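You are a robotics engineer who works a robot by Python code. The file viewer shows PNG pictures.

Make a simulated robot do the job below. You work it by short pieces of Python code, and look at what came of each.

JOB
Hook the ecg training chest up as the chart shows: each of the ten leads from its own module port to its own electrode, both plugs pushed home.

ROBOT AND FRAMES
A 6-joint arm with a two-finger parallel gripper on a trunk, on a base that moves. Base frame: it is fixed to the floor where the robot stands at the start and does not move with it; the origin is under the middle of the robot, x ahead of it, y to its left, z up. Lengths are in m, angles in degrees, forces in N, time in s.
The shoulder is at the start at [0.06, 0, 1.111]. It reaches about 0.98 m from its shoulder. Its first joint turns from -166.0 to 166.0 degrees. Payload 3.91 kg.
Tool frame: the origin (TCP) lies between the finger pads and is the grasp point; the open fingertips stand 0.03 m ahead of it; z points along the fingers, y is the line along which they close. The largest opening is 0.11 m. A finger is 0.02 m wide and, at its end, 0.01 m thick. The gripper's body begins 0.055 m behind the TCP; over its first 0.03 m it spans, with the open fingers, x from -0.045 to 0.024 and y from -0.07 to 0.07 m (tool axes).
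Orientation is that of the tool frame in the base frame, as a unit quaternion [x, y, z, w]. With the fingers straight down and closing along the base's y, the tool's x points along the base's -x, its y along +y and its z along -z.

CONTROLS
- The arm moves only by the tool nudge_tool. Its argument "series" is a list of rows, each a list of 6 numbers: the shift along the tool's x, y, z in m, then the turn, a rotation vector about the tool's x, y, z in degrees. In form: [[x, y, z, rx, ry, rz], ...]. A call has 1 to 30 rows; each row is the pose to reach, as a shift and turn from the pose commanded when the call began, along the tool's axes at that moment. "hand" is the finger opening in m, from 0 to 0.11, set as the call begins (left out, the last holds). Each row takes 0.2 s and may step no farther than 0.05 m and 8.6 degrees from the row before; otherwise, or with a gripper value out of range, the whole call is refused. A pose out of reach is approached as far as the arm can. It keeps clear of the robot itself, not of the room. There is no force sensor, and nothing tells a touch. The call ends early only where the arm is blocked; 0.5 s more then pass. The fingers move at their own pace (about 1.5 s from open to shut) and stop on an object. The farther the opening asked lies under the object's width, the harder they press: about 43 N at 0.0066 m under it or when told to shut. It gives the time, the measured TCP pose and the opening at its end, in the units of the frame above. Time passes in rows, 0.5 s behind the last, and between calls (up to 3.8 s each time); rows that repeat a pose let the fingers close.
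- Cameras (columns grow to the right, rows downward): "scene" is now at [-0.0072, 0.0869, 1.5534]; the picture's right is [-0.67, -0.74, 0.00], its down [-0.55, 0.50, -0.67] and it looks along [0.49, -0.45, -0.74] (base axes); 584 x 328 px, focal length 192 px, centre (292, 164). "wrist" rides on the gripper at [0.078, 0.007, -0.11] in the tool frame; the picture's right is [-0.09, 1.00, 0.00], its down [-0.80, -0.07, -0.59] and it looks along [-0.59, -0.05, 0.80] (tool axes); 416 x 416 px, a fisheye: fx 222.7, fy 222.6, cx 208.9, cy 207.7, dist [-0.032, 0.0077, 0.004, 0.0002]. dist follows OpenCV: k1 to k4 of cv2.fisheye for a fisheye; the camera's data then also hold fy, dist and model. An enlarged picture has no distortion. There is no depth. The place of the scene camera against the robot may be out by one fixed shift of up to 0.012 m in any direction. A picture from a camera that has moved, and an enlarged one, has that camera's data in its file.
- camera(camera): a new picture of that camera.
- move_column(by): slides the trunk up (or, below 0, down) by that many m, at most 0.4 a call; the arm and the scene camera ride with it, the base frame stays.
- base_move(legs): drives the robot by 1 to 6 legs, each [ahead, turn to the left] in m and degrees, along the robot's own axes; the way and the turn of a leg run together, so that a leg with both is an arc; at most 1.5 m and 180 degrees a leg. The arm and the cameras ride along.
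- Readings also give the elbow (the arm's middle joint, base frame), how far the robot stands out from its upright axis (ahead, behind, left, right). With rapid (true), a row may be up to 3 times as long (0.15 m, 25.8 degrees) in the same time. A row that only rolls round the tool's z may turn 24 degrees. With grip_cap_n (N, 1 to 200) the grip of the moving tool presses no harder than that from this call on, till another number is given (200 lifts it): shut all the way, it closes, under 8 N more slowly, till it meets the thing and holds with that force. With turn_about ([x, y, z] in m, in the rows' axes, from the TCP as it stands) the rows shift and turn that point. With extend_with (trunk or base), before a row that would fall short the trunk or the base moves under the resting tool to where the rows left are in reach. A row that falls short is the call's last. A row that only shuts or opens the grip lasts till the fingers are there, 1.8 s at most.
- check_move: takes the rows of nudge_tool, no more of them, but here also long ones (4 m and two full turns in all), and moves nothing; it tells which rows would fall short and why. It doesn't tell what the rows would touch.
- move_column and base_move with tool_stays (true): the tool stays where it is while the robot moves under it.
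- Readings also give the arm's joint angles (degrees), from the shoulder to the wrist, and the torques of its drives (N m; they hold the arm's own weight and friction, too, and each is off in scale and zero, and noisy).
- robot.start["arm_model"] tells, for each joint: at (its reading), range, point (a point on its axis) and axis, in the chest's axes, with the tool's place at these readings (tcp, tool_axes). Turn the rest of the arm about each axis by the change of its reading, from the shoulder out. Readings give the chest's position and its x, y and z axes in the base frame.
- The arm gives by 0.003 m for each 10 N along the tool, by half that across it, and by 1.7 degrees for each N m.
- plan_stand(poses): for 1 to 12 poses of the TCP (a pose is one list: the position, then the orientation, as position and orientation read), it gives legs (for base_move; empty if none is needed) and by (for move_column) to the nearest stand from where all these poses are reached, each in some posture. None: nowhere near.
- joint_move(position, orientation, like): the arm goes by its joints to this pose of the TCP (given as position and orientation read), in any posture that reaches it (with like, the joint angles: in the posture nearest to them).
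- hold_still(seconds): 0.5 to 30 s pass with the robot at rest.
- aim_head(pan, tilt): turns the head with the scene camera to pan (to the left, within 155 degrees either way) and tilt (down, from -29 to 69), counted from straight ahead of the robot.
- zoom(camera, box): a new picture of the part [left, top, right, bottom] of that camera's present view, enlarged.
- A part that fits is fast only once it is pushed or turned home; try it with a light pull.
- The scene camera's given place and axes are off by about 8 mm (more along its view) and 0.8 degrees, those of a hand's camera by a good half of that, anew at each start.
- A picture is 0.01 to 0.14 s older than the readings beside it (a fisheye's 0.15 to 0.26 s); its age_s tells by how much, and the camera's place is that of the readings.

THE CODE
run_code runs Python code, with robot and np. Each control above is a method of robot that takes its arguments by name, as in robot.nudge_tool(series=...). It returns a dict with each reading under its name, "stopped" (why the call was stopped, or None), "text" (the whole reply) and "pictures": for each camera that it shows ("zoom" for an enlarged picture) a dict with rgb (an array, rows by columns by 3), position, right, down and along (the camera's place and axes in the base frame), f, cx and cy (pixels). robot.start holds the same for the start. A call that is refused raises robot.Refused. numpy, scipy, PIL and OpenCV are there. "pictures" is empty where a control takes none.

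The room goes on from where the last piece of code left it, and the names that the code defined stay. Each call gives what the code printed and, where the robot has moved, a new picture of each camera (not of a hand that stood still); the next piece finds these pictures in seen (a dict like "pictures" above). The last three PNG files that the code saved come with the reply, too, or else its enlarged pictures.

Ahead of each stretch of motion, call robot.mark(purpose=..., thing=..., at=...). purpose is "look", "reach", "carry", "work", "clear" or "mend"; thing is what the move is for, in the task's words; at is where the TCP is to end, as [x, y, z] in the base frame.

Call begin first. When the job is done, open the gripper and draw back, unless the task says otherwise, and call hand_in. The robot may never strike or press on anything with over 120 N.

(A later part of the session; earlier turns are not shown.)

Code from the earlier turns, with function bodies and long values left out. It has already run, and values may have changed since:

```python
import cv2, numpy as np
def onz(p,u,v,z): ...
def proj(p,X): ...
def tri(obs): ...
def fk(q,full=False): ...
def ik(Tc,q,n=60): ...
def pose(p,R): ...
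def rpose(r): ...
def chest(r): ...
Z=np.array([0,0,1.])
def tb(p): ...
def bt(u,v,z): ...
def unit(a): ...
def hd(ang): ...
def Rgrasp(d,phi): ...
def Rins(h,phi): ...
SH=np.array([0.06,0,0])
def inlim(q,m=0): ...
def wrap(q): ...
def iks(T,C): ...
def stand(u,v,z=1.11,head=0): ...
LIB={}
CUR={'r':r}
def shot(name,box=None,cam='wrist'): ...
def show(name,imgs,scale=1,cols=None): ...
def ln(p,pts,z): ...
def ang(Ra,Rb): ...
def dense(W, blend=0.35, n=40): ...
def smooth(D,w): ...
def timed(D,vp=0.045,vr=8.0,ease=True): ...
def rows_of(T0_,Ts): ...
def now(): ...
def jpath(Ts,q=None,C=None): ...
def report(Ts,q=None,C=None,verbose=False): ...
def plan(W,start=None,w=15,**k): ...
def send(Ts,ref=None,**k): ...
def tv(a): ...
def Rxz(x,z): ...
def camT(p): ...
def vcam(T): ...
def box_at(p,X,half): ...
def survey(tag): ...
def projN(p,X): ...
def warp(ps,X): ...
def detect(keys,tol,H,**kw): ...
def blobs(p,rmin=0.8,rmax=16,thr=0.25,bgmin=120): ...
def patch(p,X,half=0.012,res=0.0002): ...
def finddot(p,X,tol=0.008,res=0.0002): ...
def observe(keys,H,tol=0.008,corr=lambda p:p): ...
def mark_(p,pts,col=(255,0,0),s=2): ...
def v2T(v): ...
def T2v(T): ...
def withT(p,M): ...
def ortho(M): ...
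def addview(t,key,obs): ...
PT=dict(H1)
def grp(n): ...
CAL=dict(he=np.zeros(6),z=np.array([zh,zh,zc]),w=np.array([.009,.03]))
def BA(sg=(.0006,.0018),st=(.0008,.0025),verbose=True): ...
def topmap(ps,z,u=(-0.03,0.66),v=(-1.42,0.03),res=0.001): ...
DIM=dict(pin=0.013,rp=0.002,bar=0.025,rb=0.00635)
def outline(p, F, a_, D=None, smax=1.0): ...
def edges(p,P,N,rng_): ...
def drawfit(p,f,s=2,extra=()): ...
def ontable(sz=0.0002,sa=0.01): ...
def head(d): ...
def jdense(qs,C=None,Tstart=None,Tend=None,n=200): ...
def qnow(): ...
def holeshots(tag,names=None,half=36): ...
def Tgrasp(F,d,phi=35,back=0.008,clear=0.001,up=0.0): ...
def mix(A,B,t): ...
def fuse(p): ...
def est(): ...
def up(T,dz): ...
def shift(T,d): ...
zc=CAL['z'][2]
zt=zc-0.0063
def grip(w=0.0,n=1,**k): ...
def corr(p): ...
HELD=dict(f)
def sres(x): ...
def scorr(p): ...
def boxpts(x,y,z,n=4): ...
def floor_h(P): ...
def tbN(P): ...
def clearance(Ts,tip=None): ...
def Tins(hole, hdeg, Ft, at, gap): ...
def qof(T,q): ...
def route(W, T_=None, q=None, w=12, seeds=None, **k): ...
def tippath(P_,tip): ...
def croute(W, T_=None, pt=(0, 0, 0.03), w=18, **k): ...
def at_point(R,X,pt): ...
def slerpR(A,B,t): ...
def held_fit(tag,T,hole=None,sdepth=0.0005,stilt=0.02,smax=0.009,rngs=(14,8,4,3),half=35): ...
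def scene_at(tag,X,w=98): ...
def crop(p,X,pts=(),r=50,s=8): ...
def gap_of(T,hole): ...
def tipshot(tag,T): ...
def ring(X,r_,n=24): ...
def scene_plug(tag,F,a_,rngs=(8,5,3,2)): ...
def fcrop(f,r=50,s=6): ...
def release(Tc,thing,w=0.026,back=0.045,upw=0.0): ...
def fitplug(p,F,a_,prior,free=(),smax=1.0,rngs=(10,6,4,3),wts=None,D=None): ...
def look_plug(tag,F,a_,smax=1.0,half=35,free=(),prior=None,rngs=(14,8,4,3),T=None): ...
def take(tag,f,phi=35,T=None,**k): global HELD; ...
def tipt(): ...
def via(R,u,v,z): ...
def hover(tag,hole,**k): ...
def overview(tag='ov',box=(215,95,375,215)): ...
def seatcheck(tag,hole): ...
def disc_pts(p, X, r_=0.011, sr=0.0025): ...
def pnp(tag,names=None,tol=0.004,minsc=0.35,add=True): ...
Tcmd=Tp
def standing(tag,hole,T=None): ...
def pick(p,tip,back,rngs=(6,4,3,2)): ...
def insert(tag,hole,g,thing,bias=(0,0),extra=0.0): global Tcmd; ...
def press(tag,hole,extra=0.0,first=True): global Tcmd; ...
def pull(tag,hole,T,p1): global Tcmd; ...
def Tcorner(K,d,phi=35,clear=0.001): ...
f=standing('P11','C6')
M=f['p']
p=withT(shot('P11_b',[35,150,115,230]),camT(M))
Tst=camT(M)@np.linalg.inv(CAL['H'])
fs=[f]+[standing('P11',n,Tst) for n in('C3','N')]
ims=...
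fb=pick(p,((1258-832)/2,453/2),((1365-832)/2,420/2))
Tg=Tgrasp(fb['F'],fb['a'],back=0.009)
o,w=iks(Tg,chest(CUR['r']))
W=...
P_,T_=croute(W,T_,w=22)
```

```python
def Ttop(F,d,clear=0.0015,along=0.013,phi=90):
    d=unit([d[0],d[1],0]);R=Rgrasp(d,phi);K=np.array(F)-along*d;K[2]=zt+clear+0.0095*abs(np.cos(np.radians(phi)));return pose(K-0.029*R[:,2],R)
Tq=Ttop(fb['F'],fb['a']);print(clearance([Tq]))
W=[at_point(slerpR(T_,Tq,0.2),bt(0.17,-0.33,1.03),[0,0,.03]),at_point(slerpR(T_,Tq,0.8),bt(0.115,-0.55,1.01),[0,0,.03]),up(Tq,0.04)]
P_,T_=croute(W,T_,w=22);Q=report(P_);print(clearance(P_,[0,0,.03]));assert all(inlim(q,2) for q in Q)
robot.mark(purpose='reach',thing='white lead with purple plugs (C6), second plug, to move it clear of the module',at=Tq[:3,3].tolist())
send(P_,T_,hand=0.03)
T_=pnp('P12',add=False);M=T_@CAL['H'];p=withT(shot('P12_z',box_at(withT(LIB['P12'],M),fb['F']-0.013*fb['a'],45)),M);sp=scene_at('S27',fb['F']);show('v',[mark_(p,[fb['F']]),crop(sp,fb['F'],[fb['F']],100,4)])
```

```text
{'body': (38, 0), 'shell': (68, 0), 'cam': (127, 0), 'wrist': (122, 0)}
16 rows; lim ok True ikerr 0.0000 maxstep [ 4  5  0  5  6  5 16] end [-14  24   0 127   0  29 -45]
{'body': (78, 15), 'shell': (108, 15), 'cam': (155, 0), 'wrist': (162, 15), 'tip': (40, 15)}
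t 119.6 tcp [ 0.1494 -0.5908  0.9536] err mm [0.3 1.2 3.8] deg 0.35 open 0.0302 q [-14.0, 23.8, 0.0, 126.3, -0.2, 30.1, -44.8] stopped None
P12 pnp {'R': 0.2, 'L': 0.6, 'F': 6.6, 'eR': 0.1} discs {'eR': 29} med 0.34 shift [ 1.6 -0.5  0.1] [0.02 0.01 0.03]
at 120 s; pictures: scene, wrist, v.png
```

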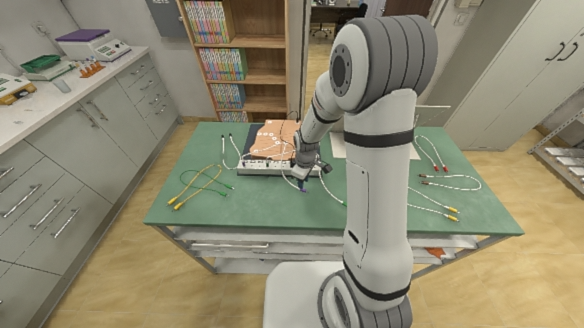

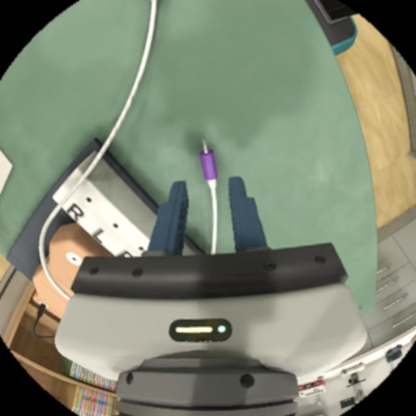

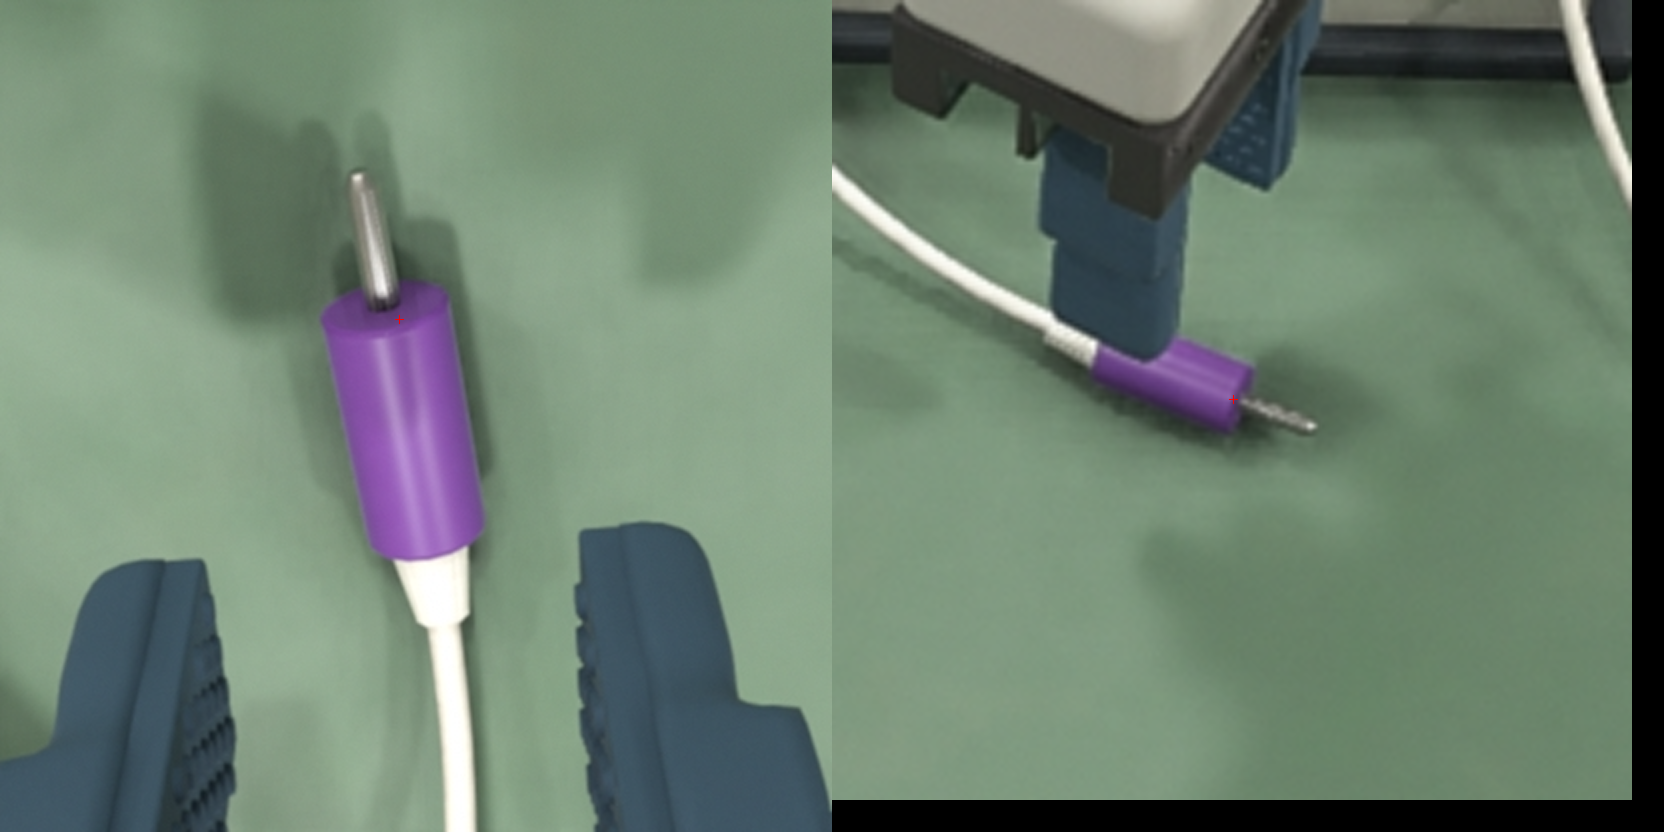

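```python
f=pick(p,(357/2,170/2),(426/2,532/2));print(tb(f['F']),head(f['a']),f['rms'])
Tq=Ttop(f['F'],f['a']);Fn=bt(0.072,-0.595,zc);dn=hd(-112);Tq2=Ttop(Fn,dn);Tg=Tgrasp(Fn,dn,back=0.009);print(clearance([Tg]))
send(plan([up(Tq,0.015),Tq],T_,vp=0.018),T_,hand=0.026);grip(0.0)
robot.mark(purpose='carry',thing='white lead with purple plugs (C6), second plug, clear of the module',at=Tq2[:3,3].tolist())
P_,_=croute([up(mix(Tq,Tq2,0.15),0.008),up(mix(Tq,Tq2,0.85),0.008),up(Tq2,0.0005)],Tq,vp=0.02,w=4);send(P_,Tq)
Ta=up(Tq2,0.0005);P_,_=croute([up(Ta,0.012),up(Tg,0.018)],Ta,w=6);Q=report(P_);print(clearance(P_,[0,0,.03]))
robot.mark(purpose='reach',thing='white lead with purple plugs (C6), second plug',at=Tg[:3,3].tolist())
send([Ta]+P_,Ta,hand=0.03)
f=look_plug('P13',Fn,dn,rngs=(25,14,8,4,3));show('v',[drawfit(f['p'],f)])
```

```text
[ 0.1429 -0.6054  0.8856] -115.08581345870869 0.7862188733491505
{'body': (20, 0), 'shell': (51, 0), 'cam': (146, 0), 'wrist': (58, 0)}
t 120.9 tcp [ 0.1479 -0.5935  0.9098] err mm [-0.4  0.2  0. ] deg 0.12 open 0.0258 q [-13.8, 29.5, 0.0, 127.3, 0.0, 23.2, -49.5] stopped None
t 121.4 open 0.0112 tcp [ 0.1486 -0.5945  0.91  ] None
t 123.2 tcp [ 0.0764 -0.583   0.9099] err mm [-0.5 -0.  -0.4] deg 0.49 open 0.0112 q [-18.8, 24.6, 0.0, 138.6, -0.6, 16.4, -47.2] stopped None
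9 rows; lim ok True ikerr 0.0000 maxstep [ 3  4  0  4  9  8 11] end [-35  45   0 111 -26  76 -12]
{'body': (38, 8), 'shell': (69, 8), 'cam': (144, 0), 'wrist': (76, 8), 'tip': (14, 0)}
t 126.1 tcp [ 0.0832 -0.5635  0.9215] err mm [-2.1 -1.3 -1.2] deg 0.42 open 0.0305 q [-35.4, 45.4, 0.0, 111.5, -26.2, 75.3, -12.0] stopped None
P13 pnp {'R': 0.1, 'L': 0.1, 'F': 0.0, 'C1': 0.1, 'C2': 0.3} discs {} med 0.00 shift [-0.4 -0.6  0.2] [-0.03 -0.01 -0.01]
P13 F [ 0.0705 -0.593   0.8856] head -127.2 az -0.000 rms 1.47 {'t': 2.08, 'f': 0.2, 'b': 0.38, 'r': -0.74, 'p': -0.24} {} in tool [-9.7328  1.2955 47.9144] [0.5549 0.2662 0.7882] corner 17.4
at 126 s; pictures: scene, wrist, v.png
```

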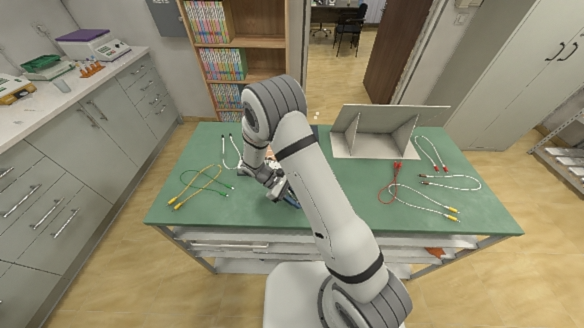

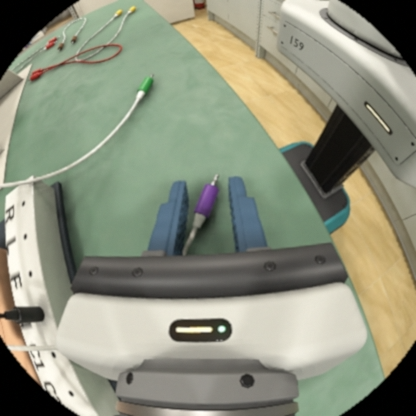

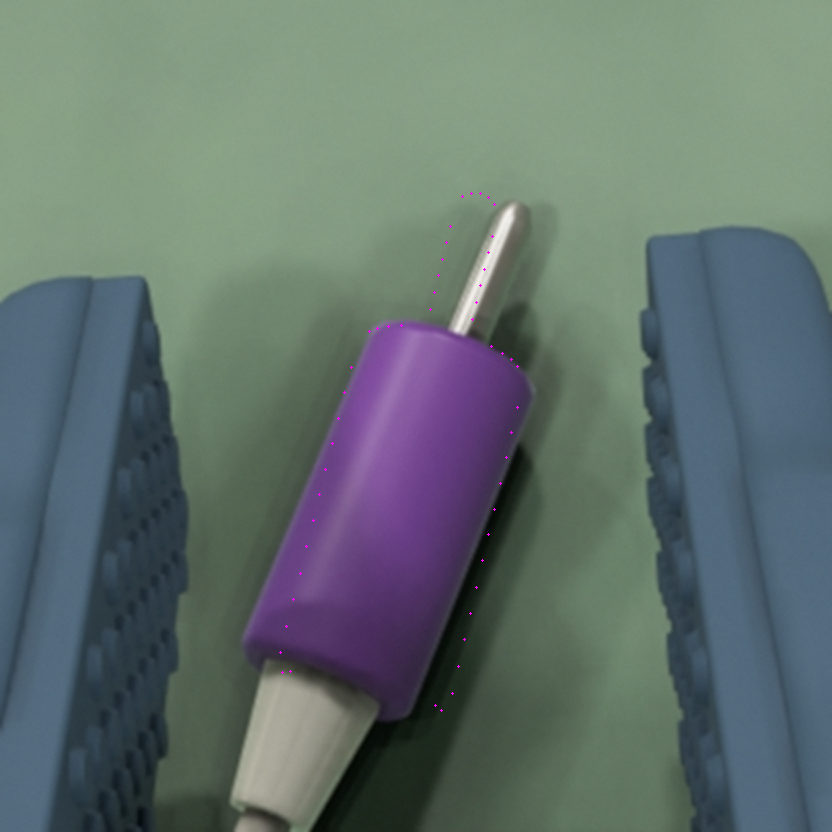

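```python
T_=f['T'];f=pick(f['p'],(517/2,200/2),(325/2,685/2),rngs=(8,5,3,3));f['T']=T_;print(tb(f['F']),head(f['a']),f['rms']);show('v',[drawfit(f['p'],f)])
def Tgrasp2(f,hdeg,phi=35,back=0.009,clear=0.0012):
    # hand heading differs from the plug's: centre the fingers on the middle of the stretch they will hold
    Mid=f['F']-(DIM['bar']-back-0.001)*f['a'];return Tgrasp(Mid+(DIM['bar']-back-0.001)*hd(hdeg),hd(hdeg),phi,back,clear)
for h_ in(-112,-118,-122,-126,-130,-135):print(h_,clearance([Tgrasp2(f,h_)]),tb((Tgrasp2(f,h_)@[-.045,-.07,-.085,1])[:3]))
```

```text
[ 0.0697 -0.5926  0.8856] -135.88395015889856 1.6669596675390848
-112 {'body': (20, 0), 'shell': (51, 0), 'cam': (146, 0), 'wrist': (59, 0)} [ 0.1892 -0.5013  0.9168]
-118 {'body': (20, 0), 'shell': (51, 0), 'cam': (146, 0), 'wrist': (54, 0)} [ 0.1969 -0.513   0.9168]
-122 {'body': (20, 0), 'shell': (51, 0), 'cam': (146, 0), 'wrist': (39, 0)} [ 0.2014 -0.5212  0.9168]
-126 {'body': (20, 0), 'shell': (51, 0), 'cam': (146, 0), 'wrist': (6, 0)} [ 0.2054 -0.5297  0.9168]
-130 {'body': (20, 0), 'shell': (18, 0), 'cam': (146, 0), 'wrist': (6, 0)} [ 0.2087 -0.5385  0.9168]
-135 {'body': (20, 0), 'shell': (18, 0), 'cam': (146, 0), 'wrist': (38, 0)} [ 0.2119 -0.5498  0.9168]
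at 126 s; pictures: v.png
```

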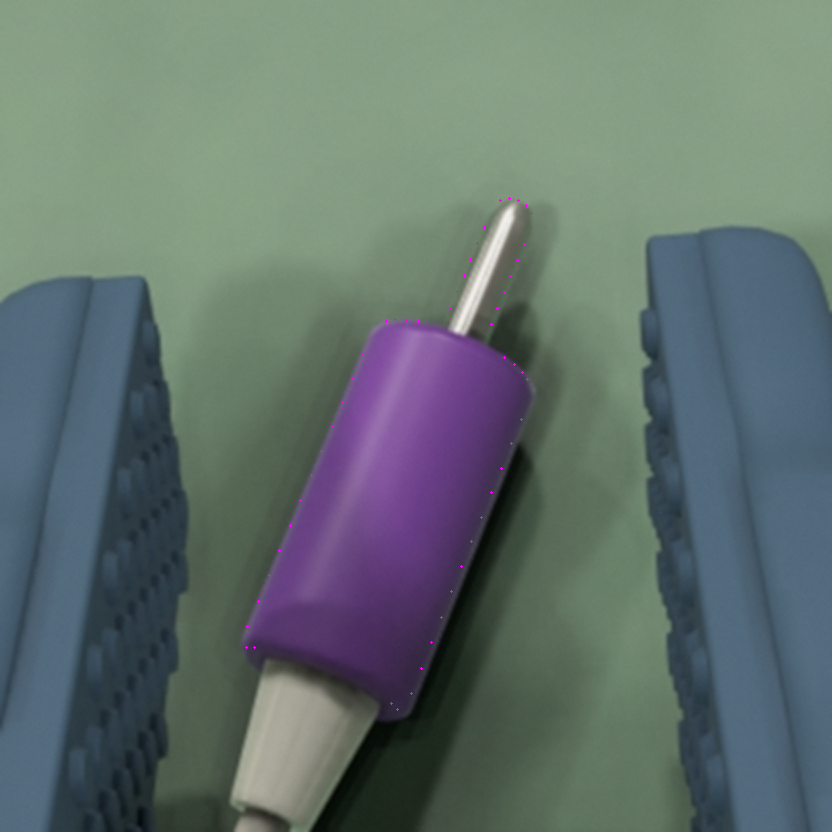

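```python
def take(tag,f,hdeg=None,phi=35,back=0.009):
    global HELD
    hdeg=head(f['a']) if hdeg is None else hdeg;Tg=Tgrasp2(f,hdeg,phi,back);T0_=f['T']
    Tm=up(Tg,min(0.013,T0_[2,3]-Tg[2,3]-0.003));far=np.linalg.norm((Tg-T0_)[:2,3])>0.003 or ang(Tg[:3,:3],T0_[:3,:3])>3
    send(timed(dense([T0_]+([Tm] if far else [])+[Tg]),vp=0.010,vr=5),T0_);grip(0.0)
    Fe=f['F']-0.016*f['a']+0.016*hd(hdeg);T=pnp(tag,add=False)
    pr=lambda F,a_:np.array([(F[2]-zc)/0.00005,a_[2]/0.002,a_@T[:3,1]/0.005])
    g=look_plug(tag,Fe,hd(hdeg),smax=0.008,prior=pr,T=T,rngs=(20,12,8,4,3));HELD=dict(g);HELD['at']=unit(HELD['at']*[1,0,1]);return g
g=take('P14',f,-121);show('v',[drawfit(g['p'],g)])
```

```text
t 127.3 tcp [ 0.0917 -0.5645  0.9056] err mm [0.5 0.3 0.7] deg 0.20 open 0.0301 q [-31.9, 48.6, 0.0, 107.6, -21.4, 76.9, -10.1] stopped None
t 128.1 open 0.0115 tcp [ 0.0917 -0.5644  0.9056] None
P14 pnp {'R': 0.2, 'L': 0.3, 'F': 0.2, 'C1': 0.4, 'C2': 5.3, 'eR': 0.4} discs {'eR': 24} med 0.52 shift [-0.2 -0.1  1. ] [ 0.06 -0.02  0.05]
P14 F [ 0.0729 -0.596   0.8856] head -121.1 az -0.000 rms 0.78 {'p': -0.28, 'f': 0.02, 'b': -0.75, 't': 1.21} {} in tool [ 4.4758 -0.0977 40.9704] [0.572  0.0003 0.8202] corner 1.7
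at 128 s; pictures: scene, wrist, v.png
```

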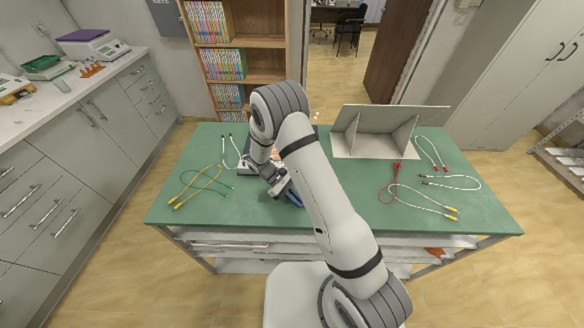

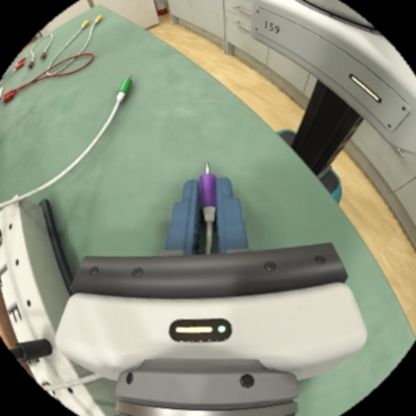

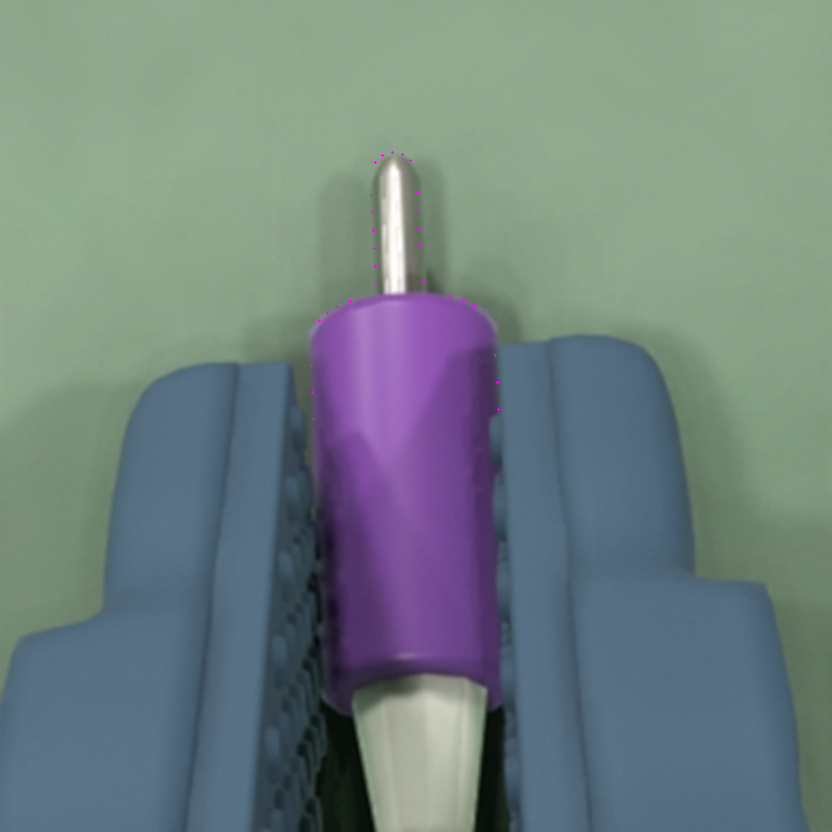

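```python
T_=g['T'];Th=Tins(PT['e6'],20,HELD['Ft'],HELD['at'],0.008);Tu=Tins(PT['e6'],45,HELD['Ft'],HELD['at'],0.008)
W=[via(slerpR(T_,Tu,0.1),0.073,-0.59,0.94),via(slerpR(T_,Tu,0.5),0.09,-0.47,1.04),via(slerpR(T_,Tu,0.85),0.15,-0.28,1.08),via(Tu,0.31,-0.19,1.06),via(slerpR(Tu,Th,0.6),0.44,-0.27,1.0),via(Th,0.4566,-0.368,0.975),Th]
P_,T_=croute(W,T_,w=22);Q=report(P_);print(clearance(P_,tipt()));print(np.round(Q).astype(int)[::2])
```

```text
22 rows; lim ok True ikerr 0.0000 maxstep [3 8 0 6 3 6 4] end [-24  48   0  80 -11  18  15]
{'body': (45, 0), 'shell': (77, 0), 'cam': (82, 21), 'wrist': (86, 0), 'tip': (8, 21)}
[[-32  45   0 109 -21  76 -11]
 [-32  31   0 113 -16  71 -12]
 [-35  22   0 114 -10  65 -12]
 [-37  16   0 113  -5  58  -9]
 [-42  16   0 108  -2  47  -4]
 [-45  20   0 103  -2  36   1]
 [-42  29   0  92   1  30  -2]
 [-39  38   0  80   3  27  -5]
 [-34  45   0  74   0  27   1]
 [-29  48   0  72  -5  25   8]
 [-25  47   0  79 -10  20  15]]
at 128 s; pictures: none, as the robot has not moved
```

```python
robot.mark(purpose='carry',thing='white lead with purple plugs (C6), second plug to electrode C6',at=Th[:3,3].tolist())
send(P_,T_)
g=hover('P15','e6');overview(box=(195,110,375,240));
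```

```text
t 133.0 tcp [ 0.4371 -0.3885  0.9841] err mm [-0.9 -4.2 -0.8] deg 0.17 open 0.0115 q [-24.0, 47.9, 0.0, 80.1, -10.5, 17.7, 14.7] stopped None
P15 pnp {'eL': 0.9, 'eF': 0.7, 'e1': 0.4, 'e2': 0.5, 'e3': 0.4, 'e4': 0.5, 'e5': 1.6, 'e6': 0.8} discs {'eL': 36, 'eF': 36, 'e1': 25, 'e2': 36, 'e3': 36, 'e4': 36, 'e5': 36, 'e6': 31} med 0.51 shift [0.3 0.1 1.1] [ 0.07 -0.02  0.07]
P15 in tool [ 4.3571 -0.3291 40.9065] [0.5686 0.0046 0.8226] was [ 4.4758 -0.0977 40.9704] rms 0.81 {'p': -0.44, 'f': -0.08, 'b': 0.06, 't': -0.09}
   tip - hole mm (u,v,z) [-0.18 -4.19  6.47] lean deg (u,v) [0.  0.3]
at 133 s; pictures: scene, wrist, v.png, v2.png
```

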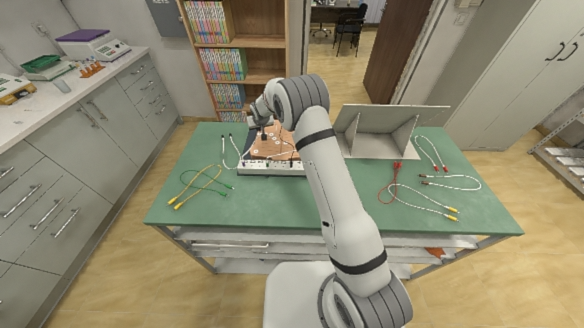

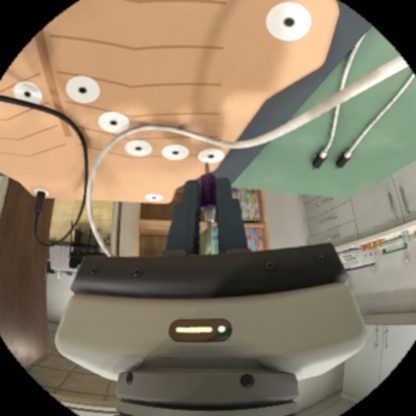

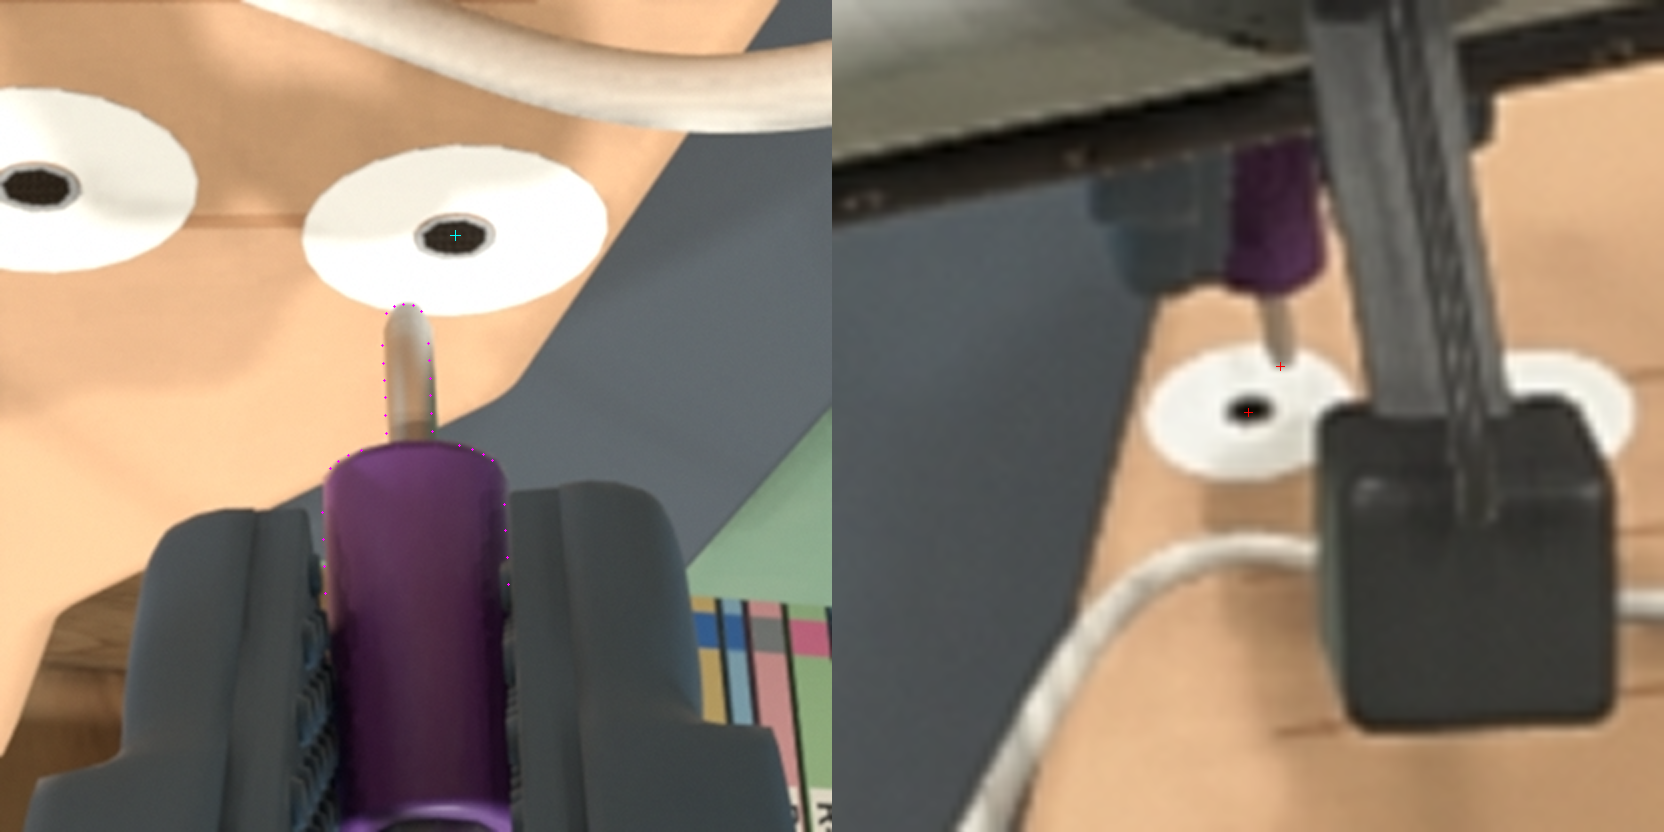

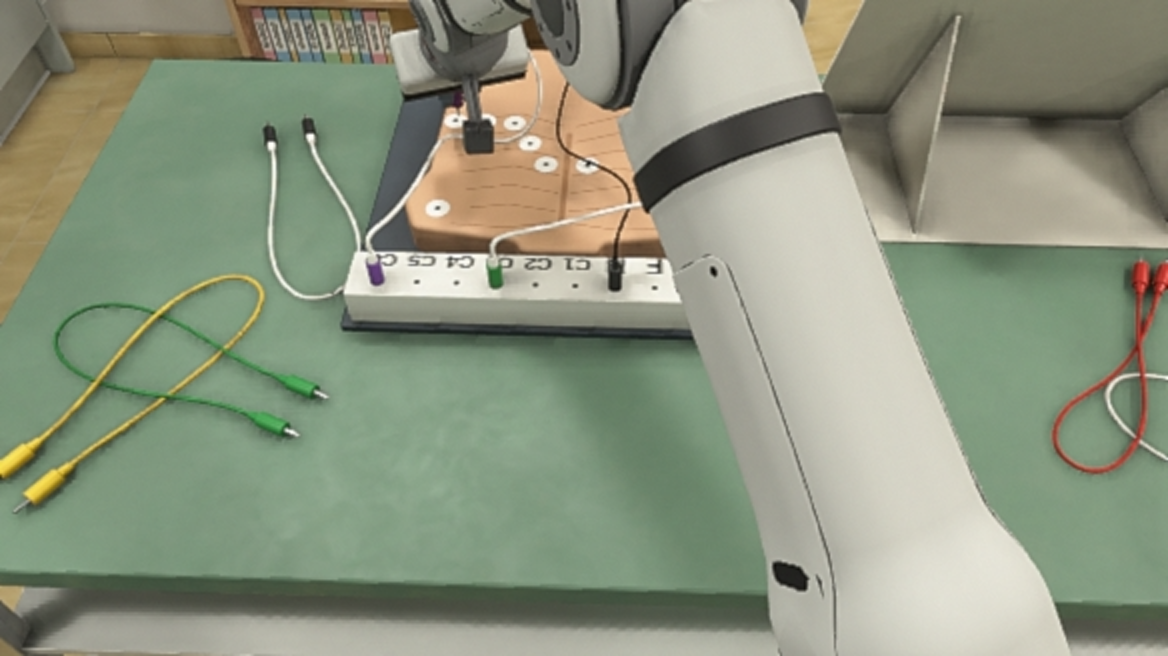

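```python
T_=g['T'];HELD.update(Ft=g['Ft']);Th=Tins(PT['e6'],10,HELD['Ft'],HELD['at'],0.008);Ta=Tins(PT['e6'],45,HELD['Ft'],HELD['at'],0.008)
W=[via(T_,0.445,-0.375,1.03),via(Ta,0.28,-0.31,1.19),via(Ta,0.14,-0.35,1.19),via(Ta,0.17,-0.47,1.18),via(Ta,0.32,-0.51,1.13),via(slerpR(Ta,Th,0.5),0.45,-0.47,1.03),via(Th,0.4566,-0.395,0.975),Th]
P_,T_=croute(W,T_,w=22);Q=report(P_);print(clearance(P_,tipt()));print(np.round(Q).astype(int)[::2])
```

```text
24 rows; lim ok True ikerr 0.0000 maxstep [ 7  6  0  7 19  4 27] end [-26  49   0  78 -28  22  41]
{'body': (89, 23), 'shell': (112, 23), 'cam': (81, 23), 'wrist': (123, 23), 'tip': (8, 23)}
[[-24  46   0  80 -10  20  15]
 [-26  38   0  82  -6  26   9]
 [-29  28   0  88   3  29  -5]
 [-32  20   0  91   9  35 -14]
 [-36   9   0 103   8  33 -13]
 [-36  -2   0 117   9  31 -14]
 [-22  -4   0 120  22  33 -37]
 [-14   6   0 114  31  33 -51]
 [-11  17   0 104  33  32 -54]
 [-13  29   0  95  26  25 -39]
 [-19  40   0  85   2  20  -2]
 [-26  47   0  79 -27  22  39]]
at 133 s; pictures: none, as the robot has not moved
```

```python
Th=Tins(PT['e6'],20,HELD['Ft'],HELD['at'],0.008);Ta=Th
W=[via(T_,0.445,-0.375,1.03),via(Ta,0.28,-0.31,1.19),via(Ta,0.14,-0.35,1.19),via(Ta,0.17,-0.47,1.18),via(Ta,0.32,-0.51,1.13),via(Ta,0.45,-0.47,1.03),via(Th,0.4566,-0.395,0.975),Th]
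P_,T_=croute(W,T_,w=22);Q=report(P_);assert all(inlim(q,2) for q in Q)
robot.mark(purpose='mend',thing='white lead with purple plugs (C6), bring its slack to the left, plug to electrode C6',at=Th[:3,3].tolist())
send(P_,T_)
g=hover('P16','e6');overview(box=(195,110,375,240));
```

```text
24 rows; lim ok True ikerr 0.0000 maxstep [ 7  6  0  7  6  4 10] end [-24  48   0  80 -11  18  15]
t 138.3 tcp [ 0.4387 -0.3835  0.9821] err mm [ 0.8  0.7 -2.7] deg 0.39 open 0.0115 q [-24.2, 48.4, 0.0, 79.5, -10.1, 17.6, 14.0] stopped None
P16 pnp {'eL': 1.0, 'eF': 0.6, 'e1': 1.8, 'e3': 1.3, 'e4': 0.7, 'e5': 1.3, 'e6': 2.3} discs {'eL': 22, 'eF': 36, 'e1': 26, 'e2': 31, 'e3': 36, 'e4': 36, 'e5': 36, 'e6': 32} med 0.60 shift [ 1.3 -0.8  0.6] [ 0.1  -0.08  0.1 ]
P16 in tool [ 4.532  -0.3408 40.9092] [0.5626 0.0118 0.8267] was [ 4.3571 -0.3291 40.9065] rms 0.53 {'p': -0.32, 'f': -0.03, 'b': -0.04, 't': 0.7}
   tip - hole mm (u,v,z) [0.74 0.35 4.58] lean deg (u,v) [0.4 0.9]
at 139 s; pictures: scene, wrist, v.png, v2.png
```

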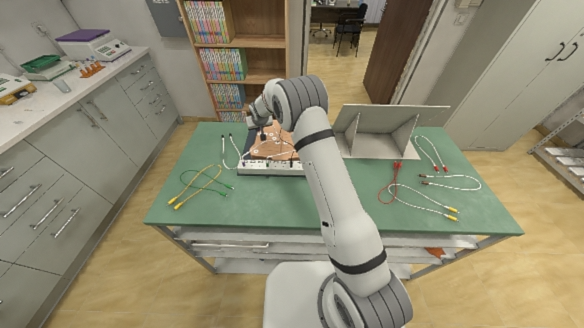

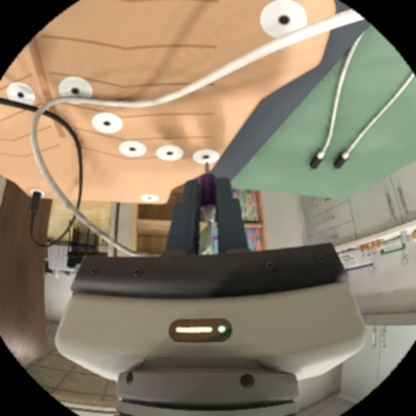

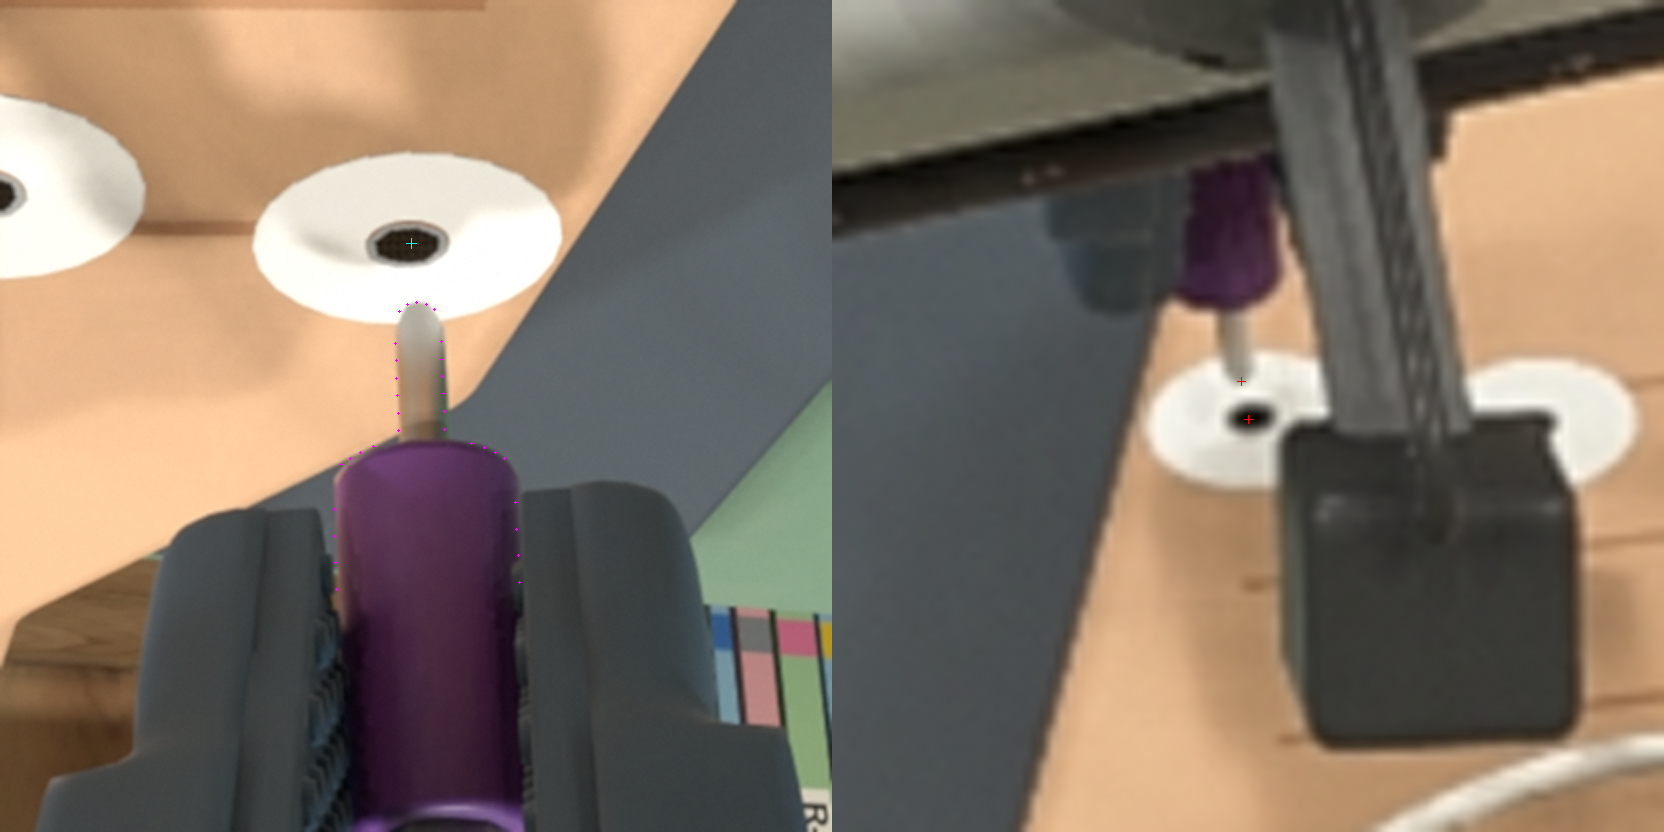

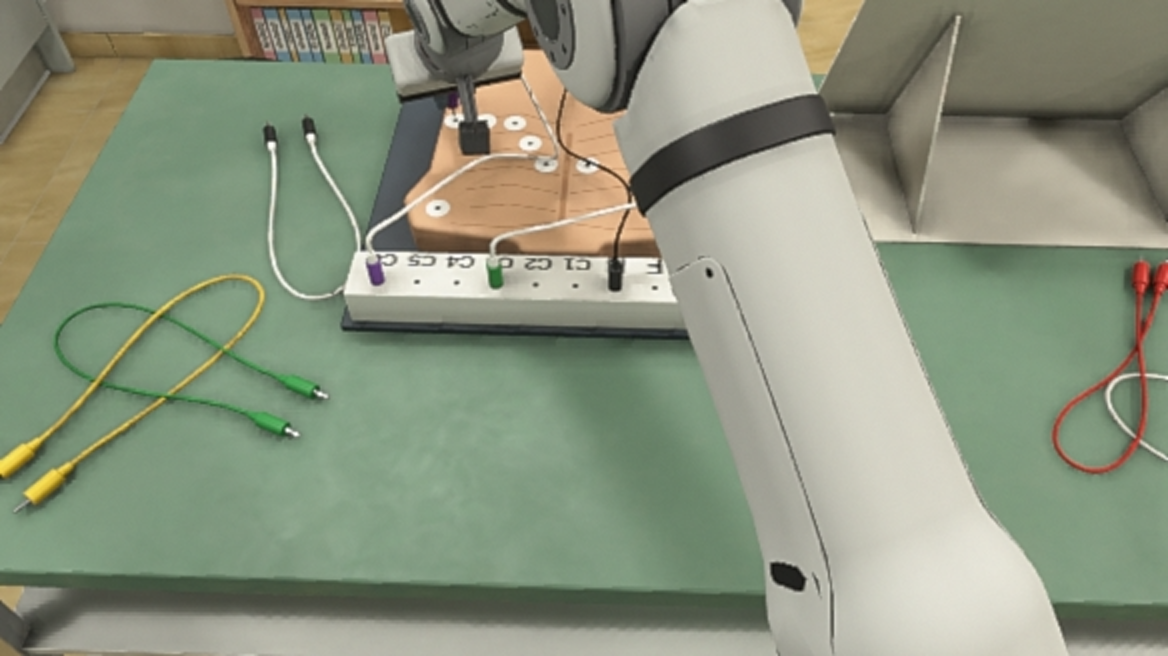

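```python
g=hover('P17','e6')
def pressmore(tag,hole,d_):
    global Tcmd
    Tn=up(Tcmd,-d_);send([mix(Tcmd,Tn,.5),Tn,Tn],Tcmd);Tcmd=Tn;return seatcheck(tag,hole)
def press(tag,hole,extra=0.0,dopull=True):
    global Tcmd
    c=chest(CUR['r']);r_=np.linalg.norm((PT[hole]-(c@np.r_[SH,1])[:3])[:2]);over=0.0090+(r_-0.52)*0.025+extra
    Tn=up(Tcmd,-(DIM['pin']-0.007+over));n=int(np.ceil((DIM['pin']-0.007+over)/0.0045))
    send([mix(Tcmd,Tn,t) for t in np.linspace(0,1,n+1)[1:]]+[Tn],Tcmd);Tcmd=Tn
    T,p1=seatcheck(tag+'b',hole);CUR['seat']=(T,p1)
    if gap_of(T,hole)[2]>1.2 or not PULL:
        print('pressed; no pull yet');show('v',[crop(p1,PT[hole],ring(PT[hole],DIM['rb'],12),100,3)]);return None
    return pull(tag,hole,T,p1)
PULL=False
if np.hypot(*(g['tip']-PT['e6'])[:2])<0.002:
    insert('P18','e6',g,'white lead with purple plugs (C6), push plug home in electrode C6')
    Ta_,pa=CUR['seat'];Tb_,pb=pressmore('P19','e6',0.006)
    show('v',[crop(p,PT['e6'],ring(PT['e6'],DIM['rb'],12),100,4) for p in(pa,pb)])
```

```text
P17 pnp {'eL': 1.3, 'eF': 0.7, 'e1': 0.4, 'e2': 9.7, 'e3': 1.0, 'e4': 0.6, 'e5': 0.9, 'e6': 0.7} discs {'eL': 23, 'eF': 36, 'e1': 25, 'e2': 31, 'e3': 36, 'e4': 36, 'e5': 36, 'e6': 32} med 0.53 shift [ 1.3 -0.6  0.1] [ 0.12 -0.01  0.09]
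P17 in tool [ 4.5385 -0.3395 40.9068] [0.5634 0.012  0.8261] was [ 4.3571 -0.3291 40.9065] rms 0.52 {'p': -0.31, 'f': -0.02, 'b': -0.04, 't': 0.66}
   tip - hole mm (u,v,z) [0.19 0.46 4.88] lean deg (u,v) [0.3 0.9]
t 140.2 tcp [ 0.4371 -0.3841  0.9746] err mm [-0.9  0.2  4.7] deg 0.21 open 0.0115 q [-24.2, 49.0, 0.0, 79.9, -10.9, 16.6, 15.0] stopped None
P18a pnp {'eL': 0.8, 'eF': 0.5, 'e2': 0.2, 'e3': 1.4, 'e4': 0.8, 'e5': 1.1} discs {'eL': 29, 'eF': 36, 'e1': 24, 'e2': 29, 'e3': 36, 'e4': 36, 'e5': 36, 'e6': 31} med 0.52 shift [ 0.3 -0.7  0.3] [ 0.28  0.21 -0.16]
   short of cmd mm [-0.4  0.   3.7] front - hole [-0.43 -0.27 10.53] tq [-0.34, -22.67, 0.19, -6.93, -0.02, -0.64, -0.04]
t 141.4 tcp [ 0.4364 -0.3828  0.9625] err mm [-1.6  1.5 14.9] deg 1.19 open 0.0115 q [-24.3, 50.0, 0.0, 80.4, -13.2, 14.2, 17.4] stopped None
P18b pnp {'eF': 0.8, 'e2': 0.4, 'e3': 0.5, 'e4': 0.9, 'e5': 1.2} discs {'eL': 29, 'eN': 27, 'eF': 36, 'e2': 36, 'e3': 36, 'e4': 36, 'e5': 36, 'e6': 18} med 0.59 shift [ 0.9 -1.4 -0.3] [0.07 0.16 0.01]
   short of cmd mm [-0.9 -0.3 15.1] front - hole [-0.45 -0.3   0.01] tq [-2.01, -10.95, 0.09, 0.56, 0.22, 1.04, -0.03]
pressed; no pull yet
t 142.1 tcp [ 0.4364 -0.3828  0.9621] err mm [-1.6  1.5 20.5] deg 1.77 open 0.0115 q [-24.3, 50.1, 0.0, 80.6, -13.9, 13.3, 18.2] stopped None
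P19 pnp {'eL': 10.3, 'eF': 0.7, 'e2': 0.5, 'e3': 0.5, 'e4': 0.9, 'e5': 1.2} discs {'eL': 29, 'eN': 26, 'eF': 36, 'e2': 36, 'e3': 36, 'e4': 36, 'e5': 36, 'e6': 17} med 0.61 shift [ 0.7 -1.3 -0.3] [0.09 0.23 0.07]
   short of cmd mm [-1.  -0.3 20.8] front - hole [-0.24 -0.14 -0.08] tq [-1.57, -4.83, 0.09, 3.86, 0.27, 1.96, -0.04]
at 142 s; pictures: scene, wrist, v.png
```

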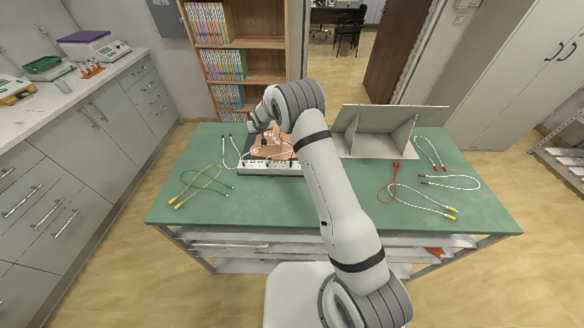

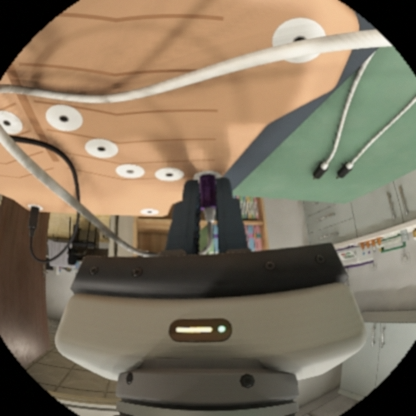

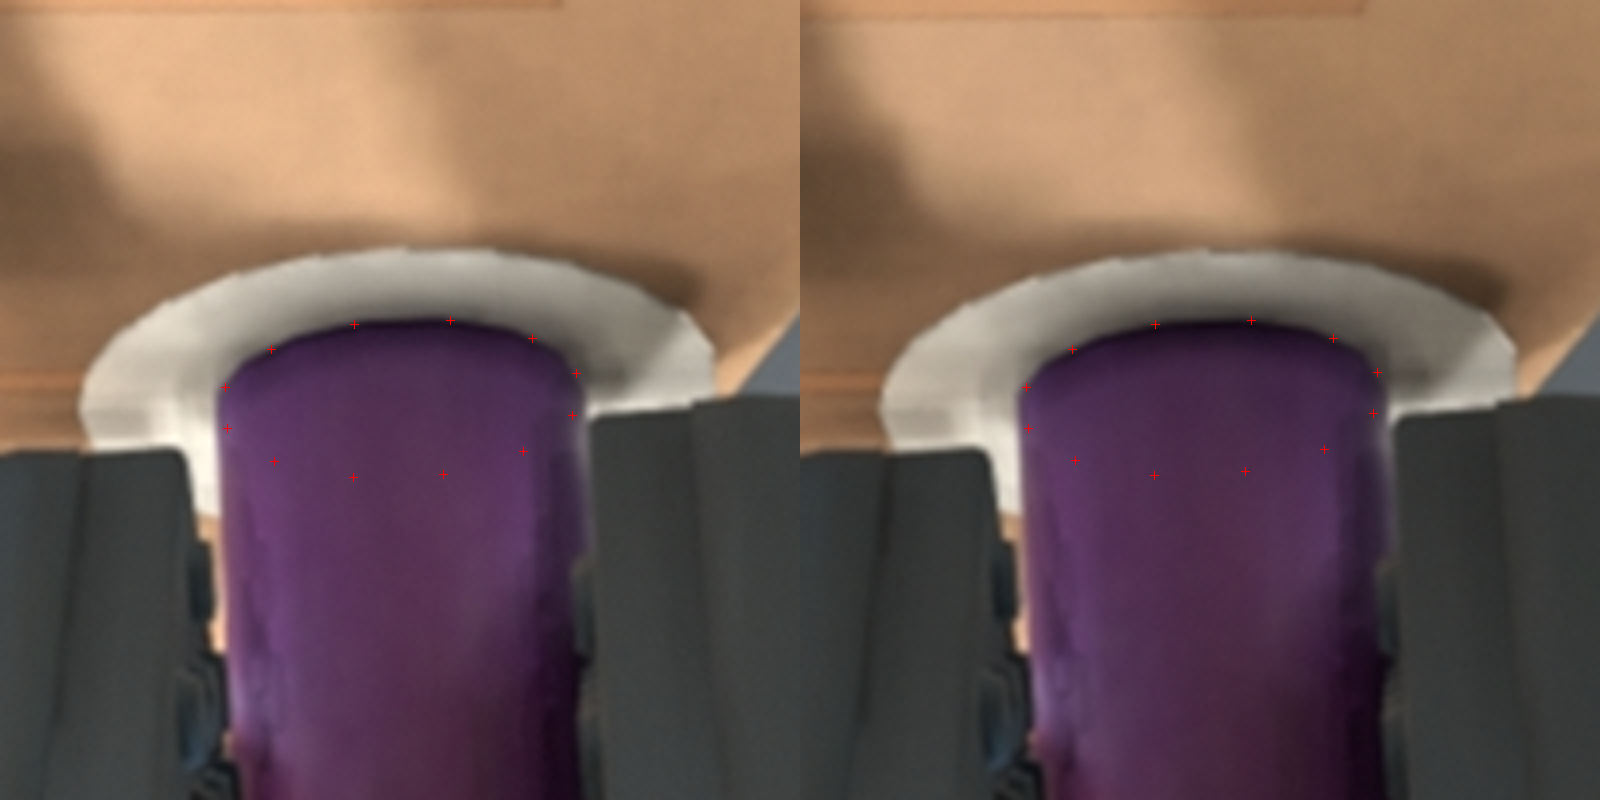

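```python
PULL=True
T_=pull('P20','e6',Tb_,pb)
Tr=release(Tcmd,'white lead with purple plugs (C6), plug in electrode C6')
f=standing('P21','e6');show('v3',[drawfit(f['p'],f)]);overview(box=(195,110,375,240));
```

```text
t 142.8 tcp [ 0.4377 -0.3834  0.9637] err mm [-0.3  0.9 -0.7] deg 0.54 open 0.0115 q [-24.3, 49.9, 0.0, 79.5, -11.0, 16.6, 15.2] stopped None
P20c pnp {'eF': 0.5, 'e2': 0.7, 'e3': 0.8, 'e4': 0.9, 'e5': 0.6} discs {'eL': 30, 'eN': 26, 'eF': 36, 'e2': 36, 'e3': 36, 'e4': 36, 'e5': 36, 'e6': 19} med 0.56 shift [ 1.9 -1.   0.3] [ 0.11 -0.56  0.17]
   short of cmd mm [ 0.1  0.3 -1.4] front - hole [0.13 0.08 0.01] tq [-0.88, -28.03, 0.07, -11.42, 0.02, -2.04, -0.05]
t 144.7 tcp [ 0.4127 -0.3919  1.005 ] err mm [-1.1  1.3  3.7] deg 0.38 open 0.0265 q [-24.5, 43.2, 0.0, 85.8, -10.8, 16.4, 15.4] stopped None
P21 pnp {'eF': 0.5, 'e1': 0.7, 'e2': 0.5, 'e3': 1.3, 'e4': 0.7, 'e5': 0.6} discs {'eL': 30, 'eF': 36, 'e1': 24, 'e2': 36, 'e3': 36, 'e4': 31, 'e5': 36, 'e6': 27} med 0.55 shift [ 1.2 -1.   0.6] [ 0.12 -0.05  0.1 ]
e6 front mm [-0.13 -0.    0.15] rear z 25.98 lean [ 0.2 -0. ]
at 145 s; pictures: scene, wrist, v.png, v3.png, v2.png
```

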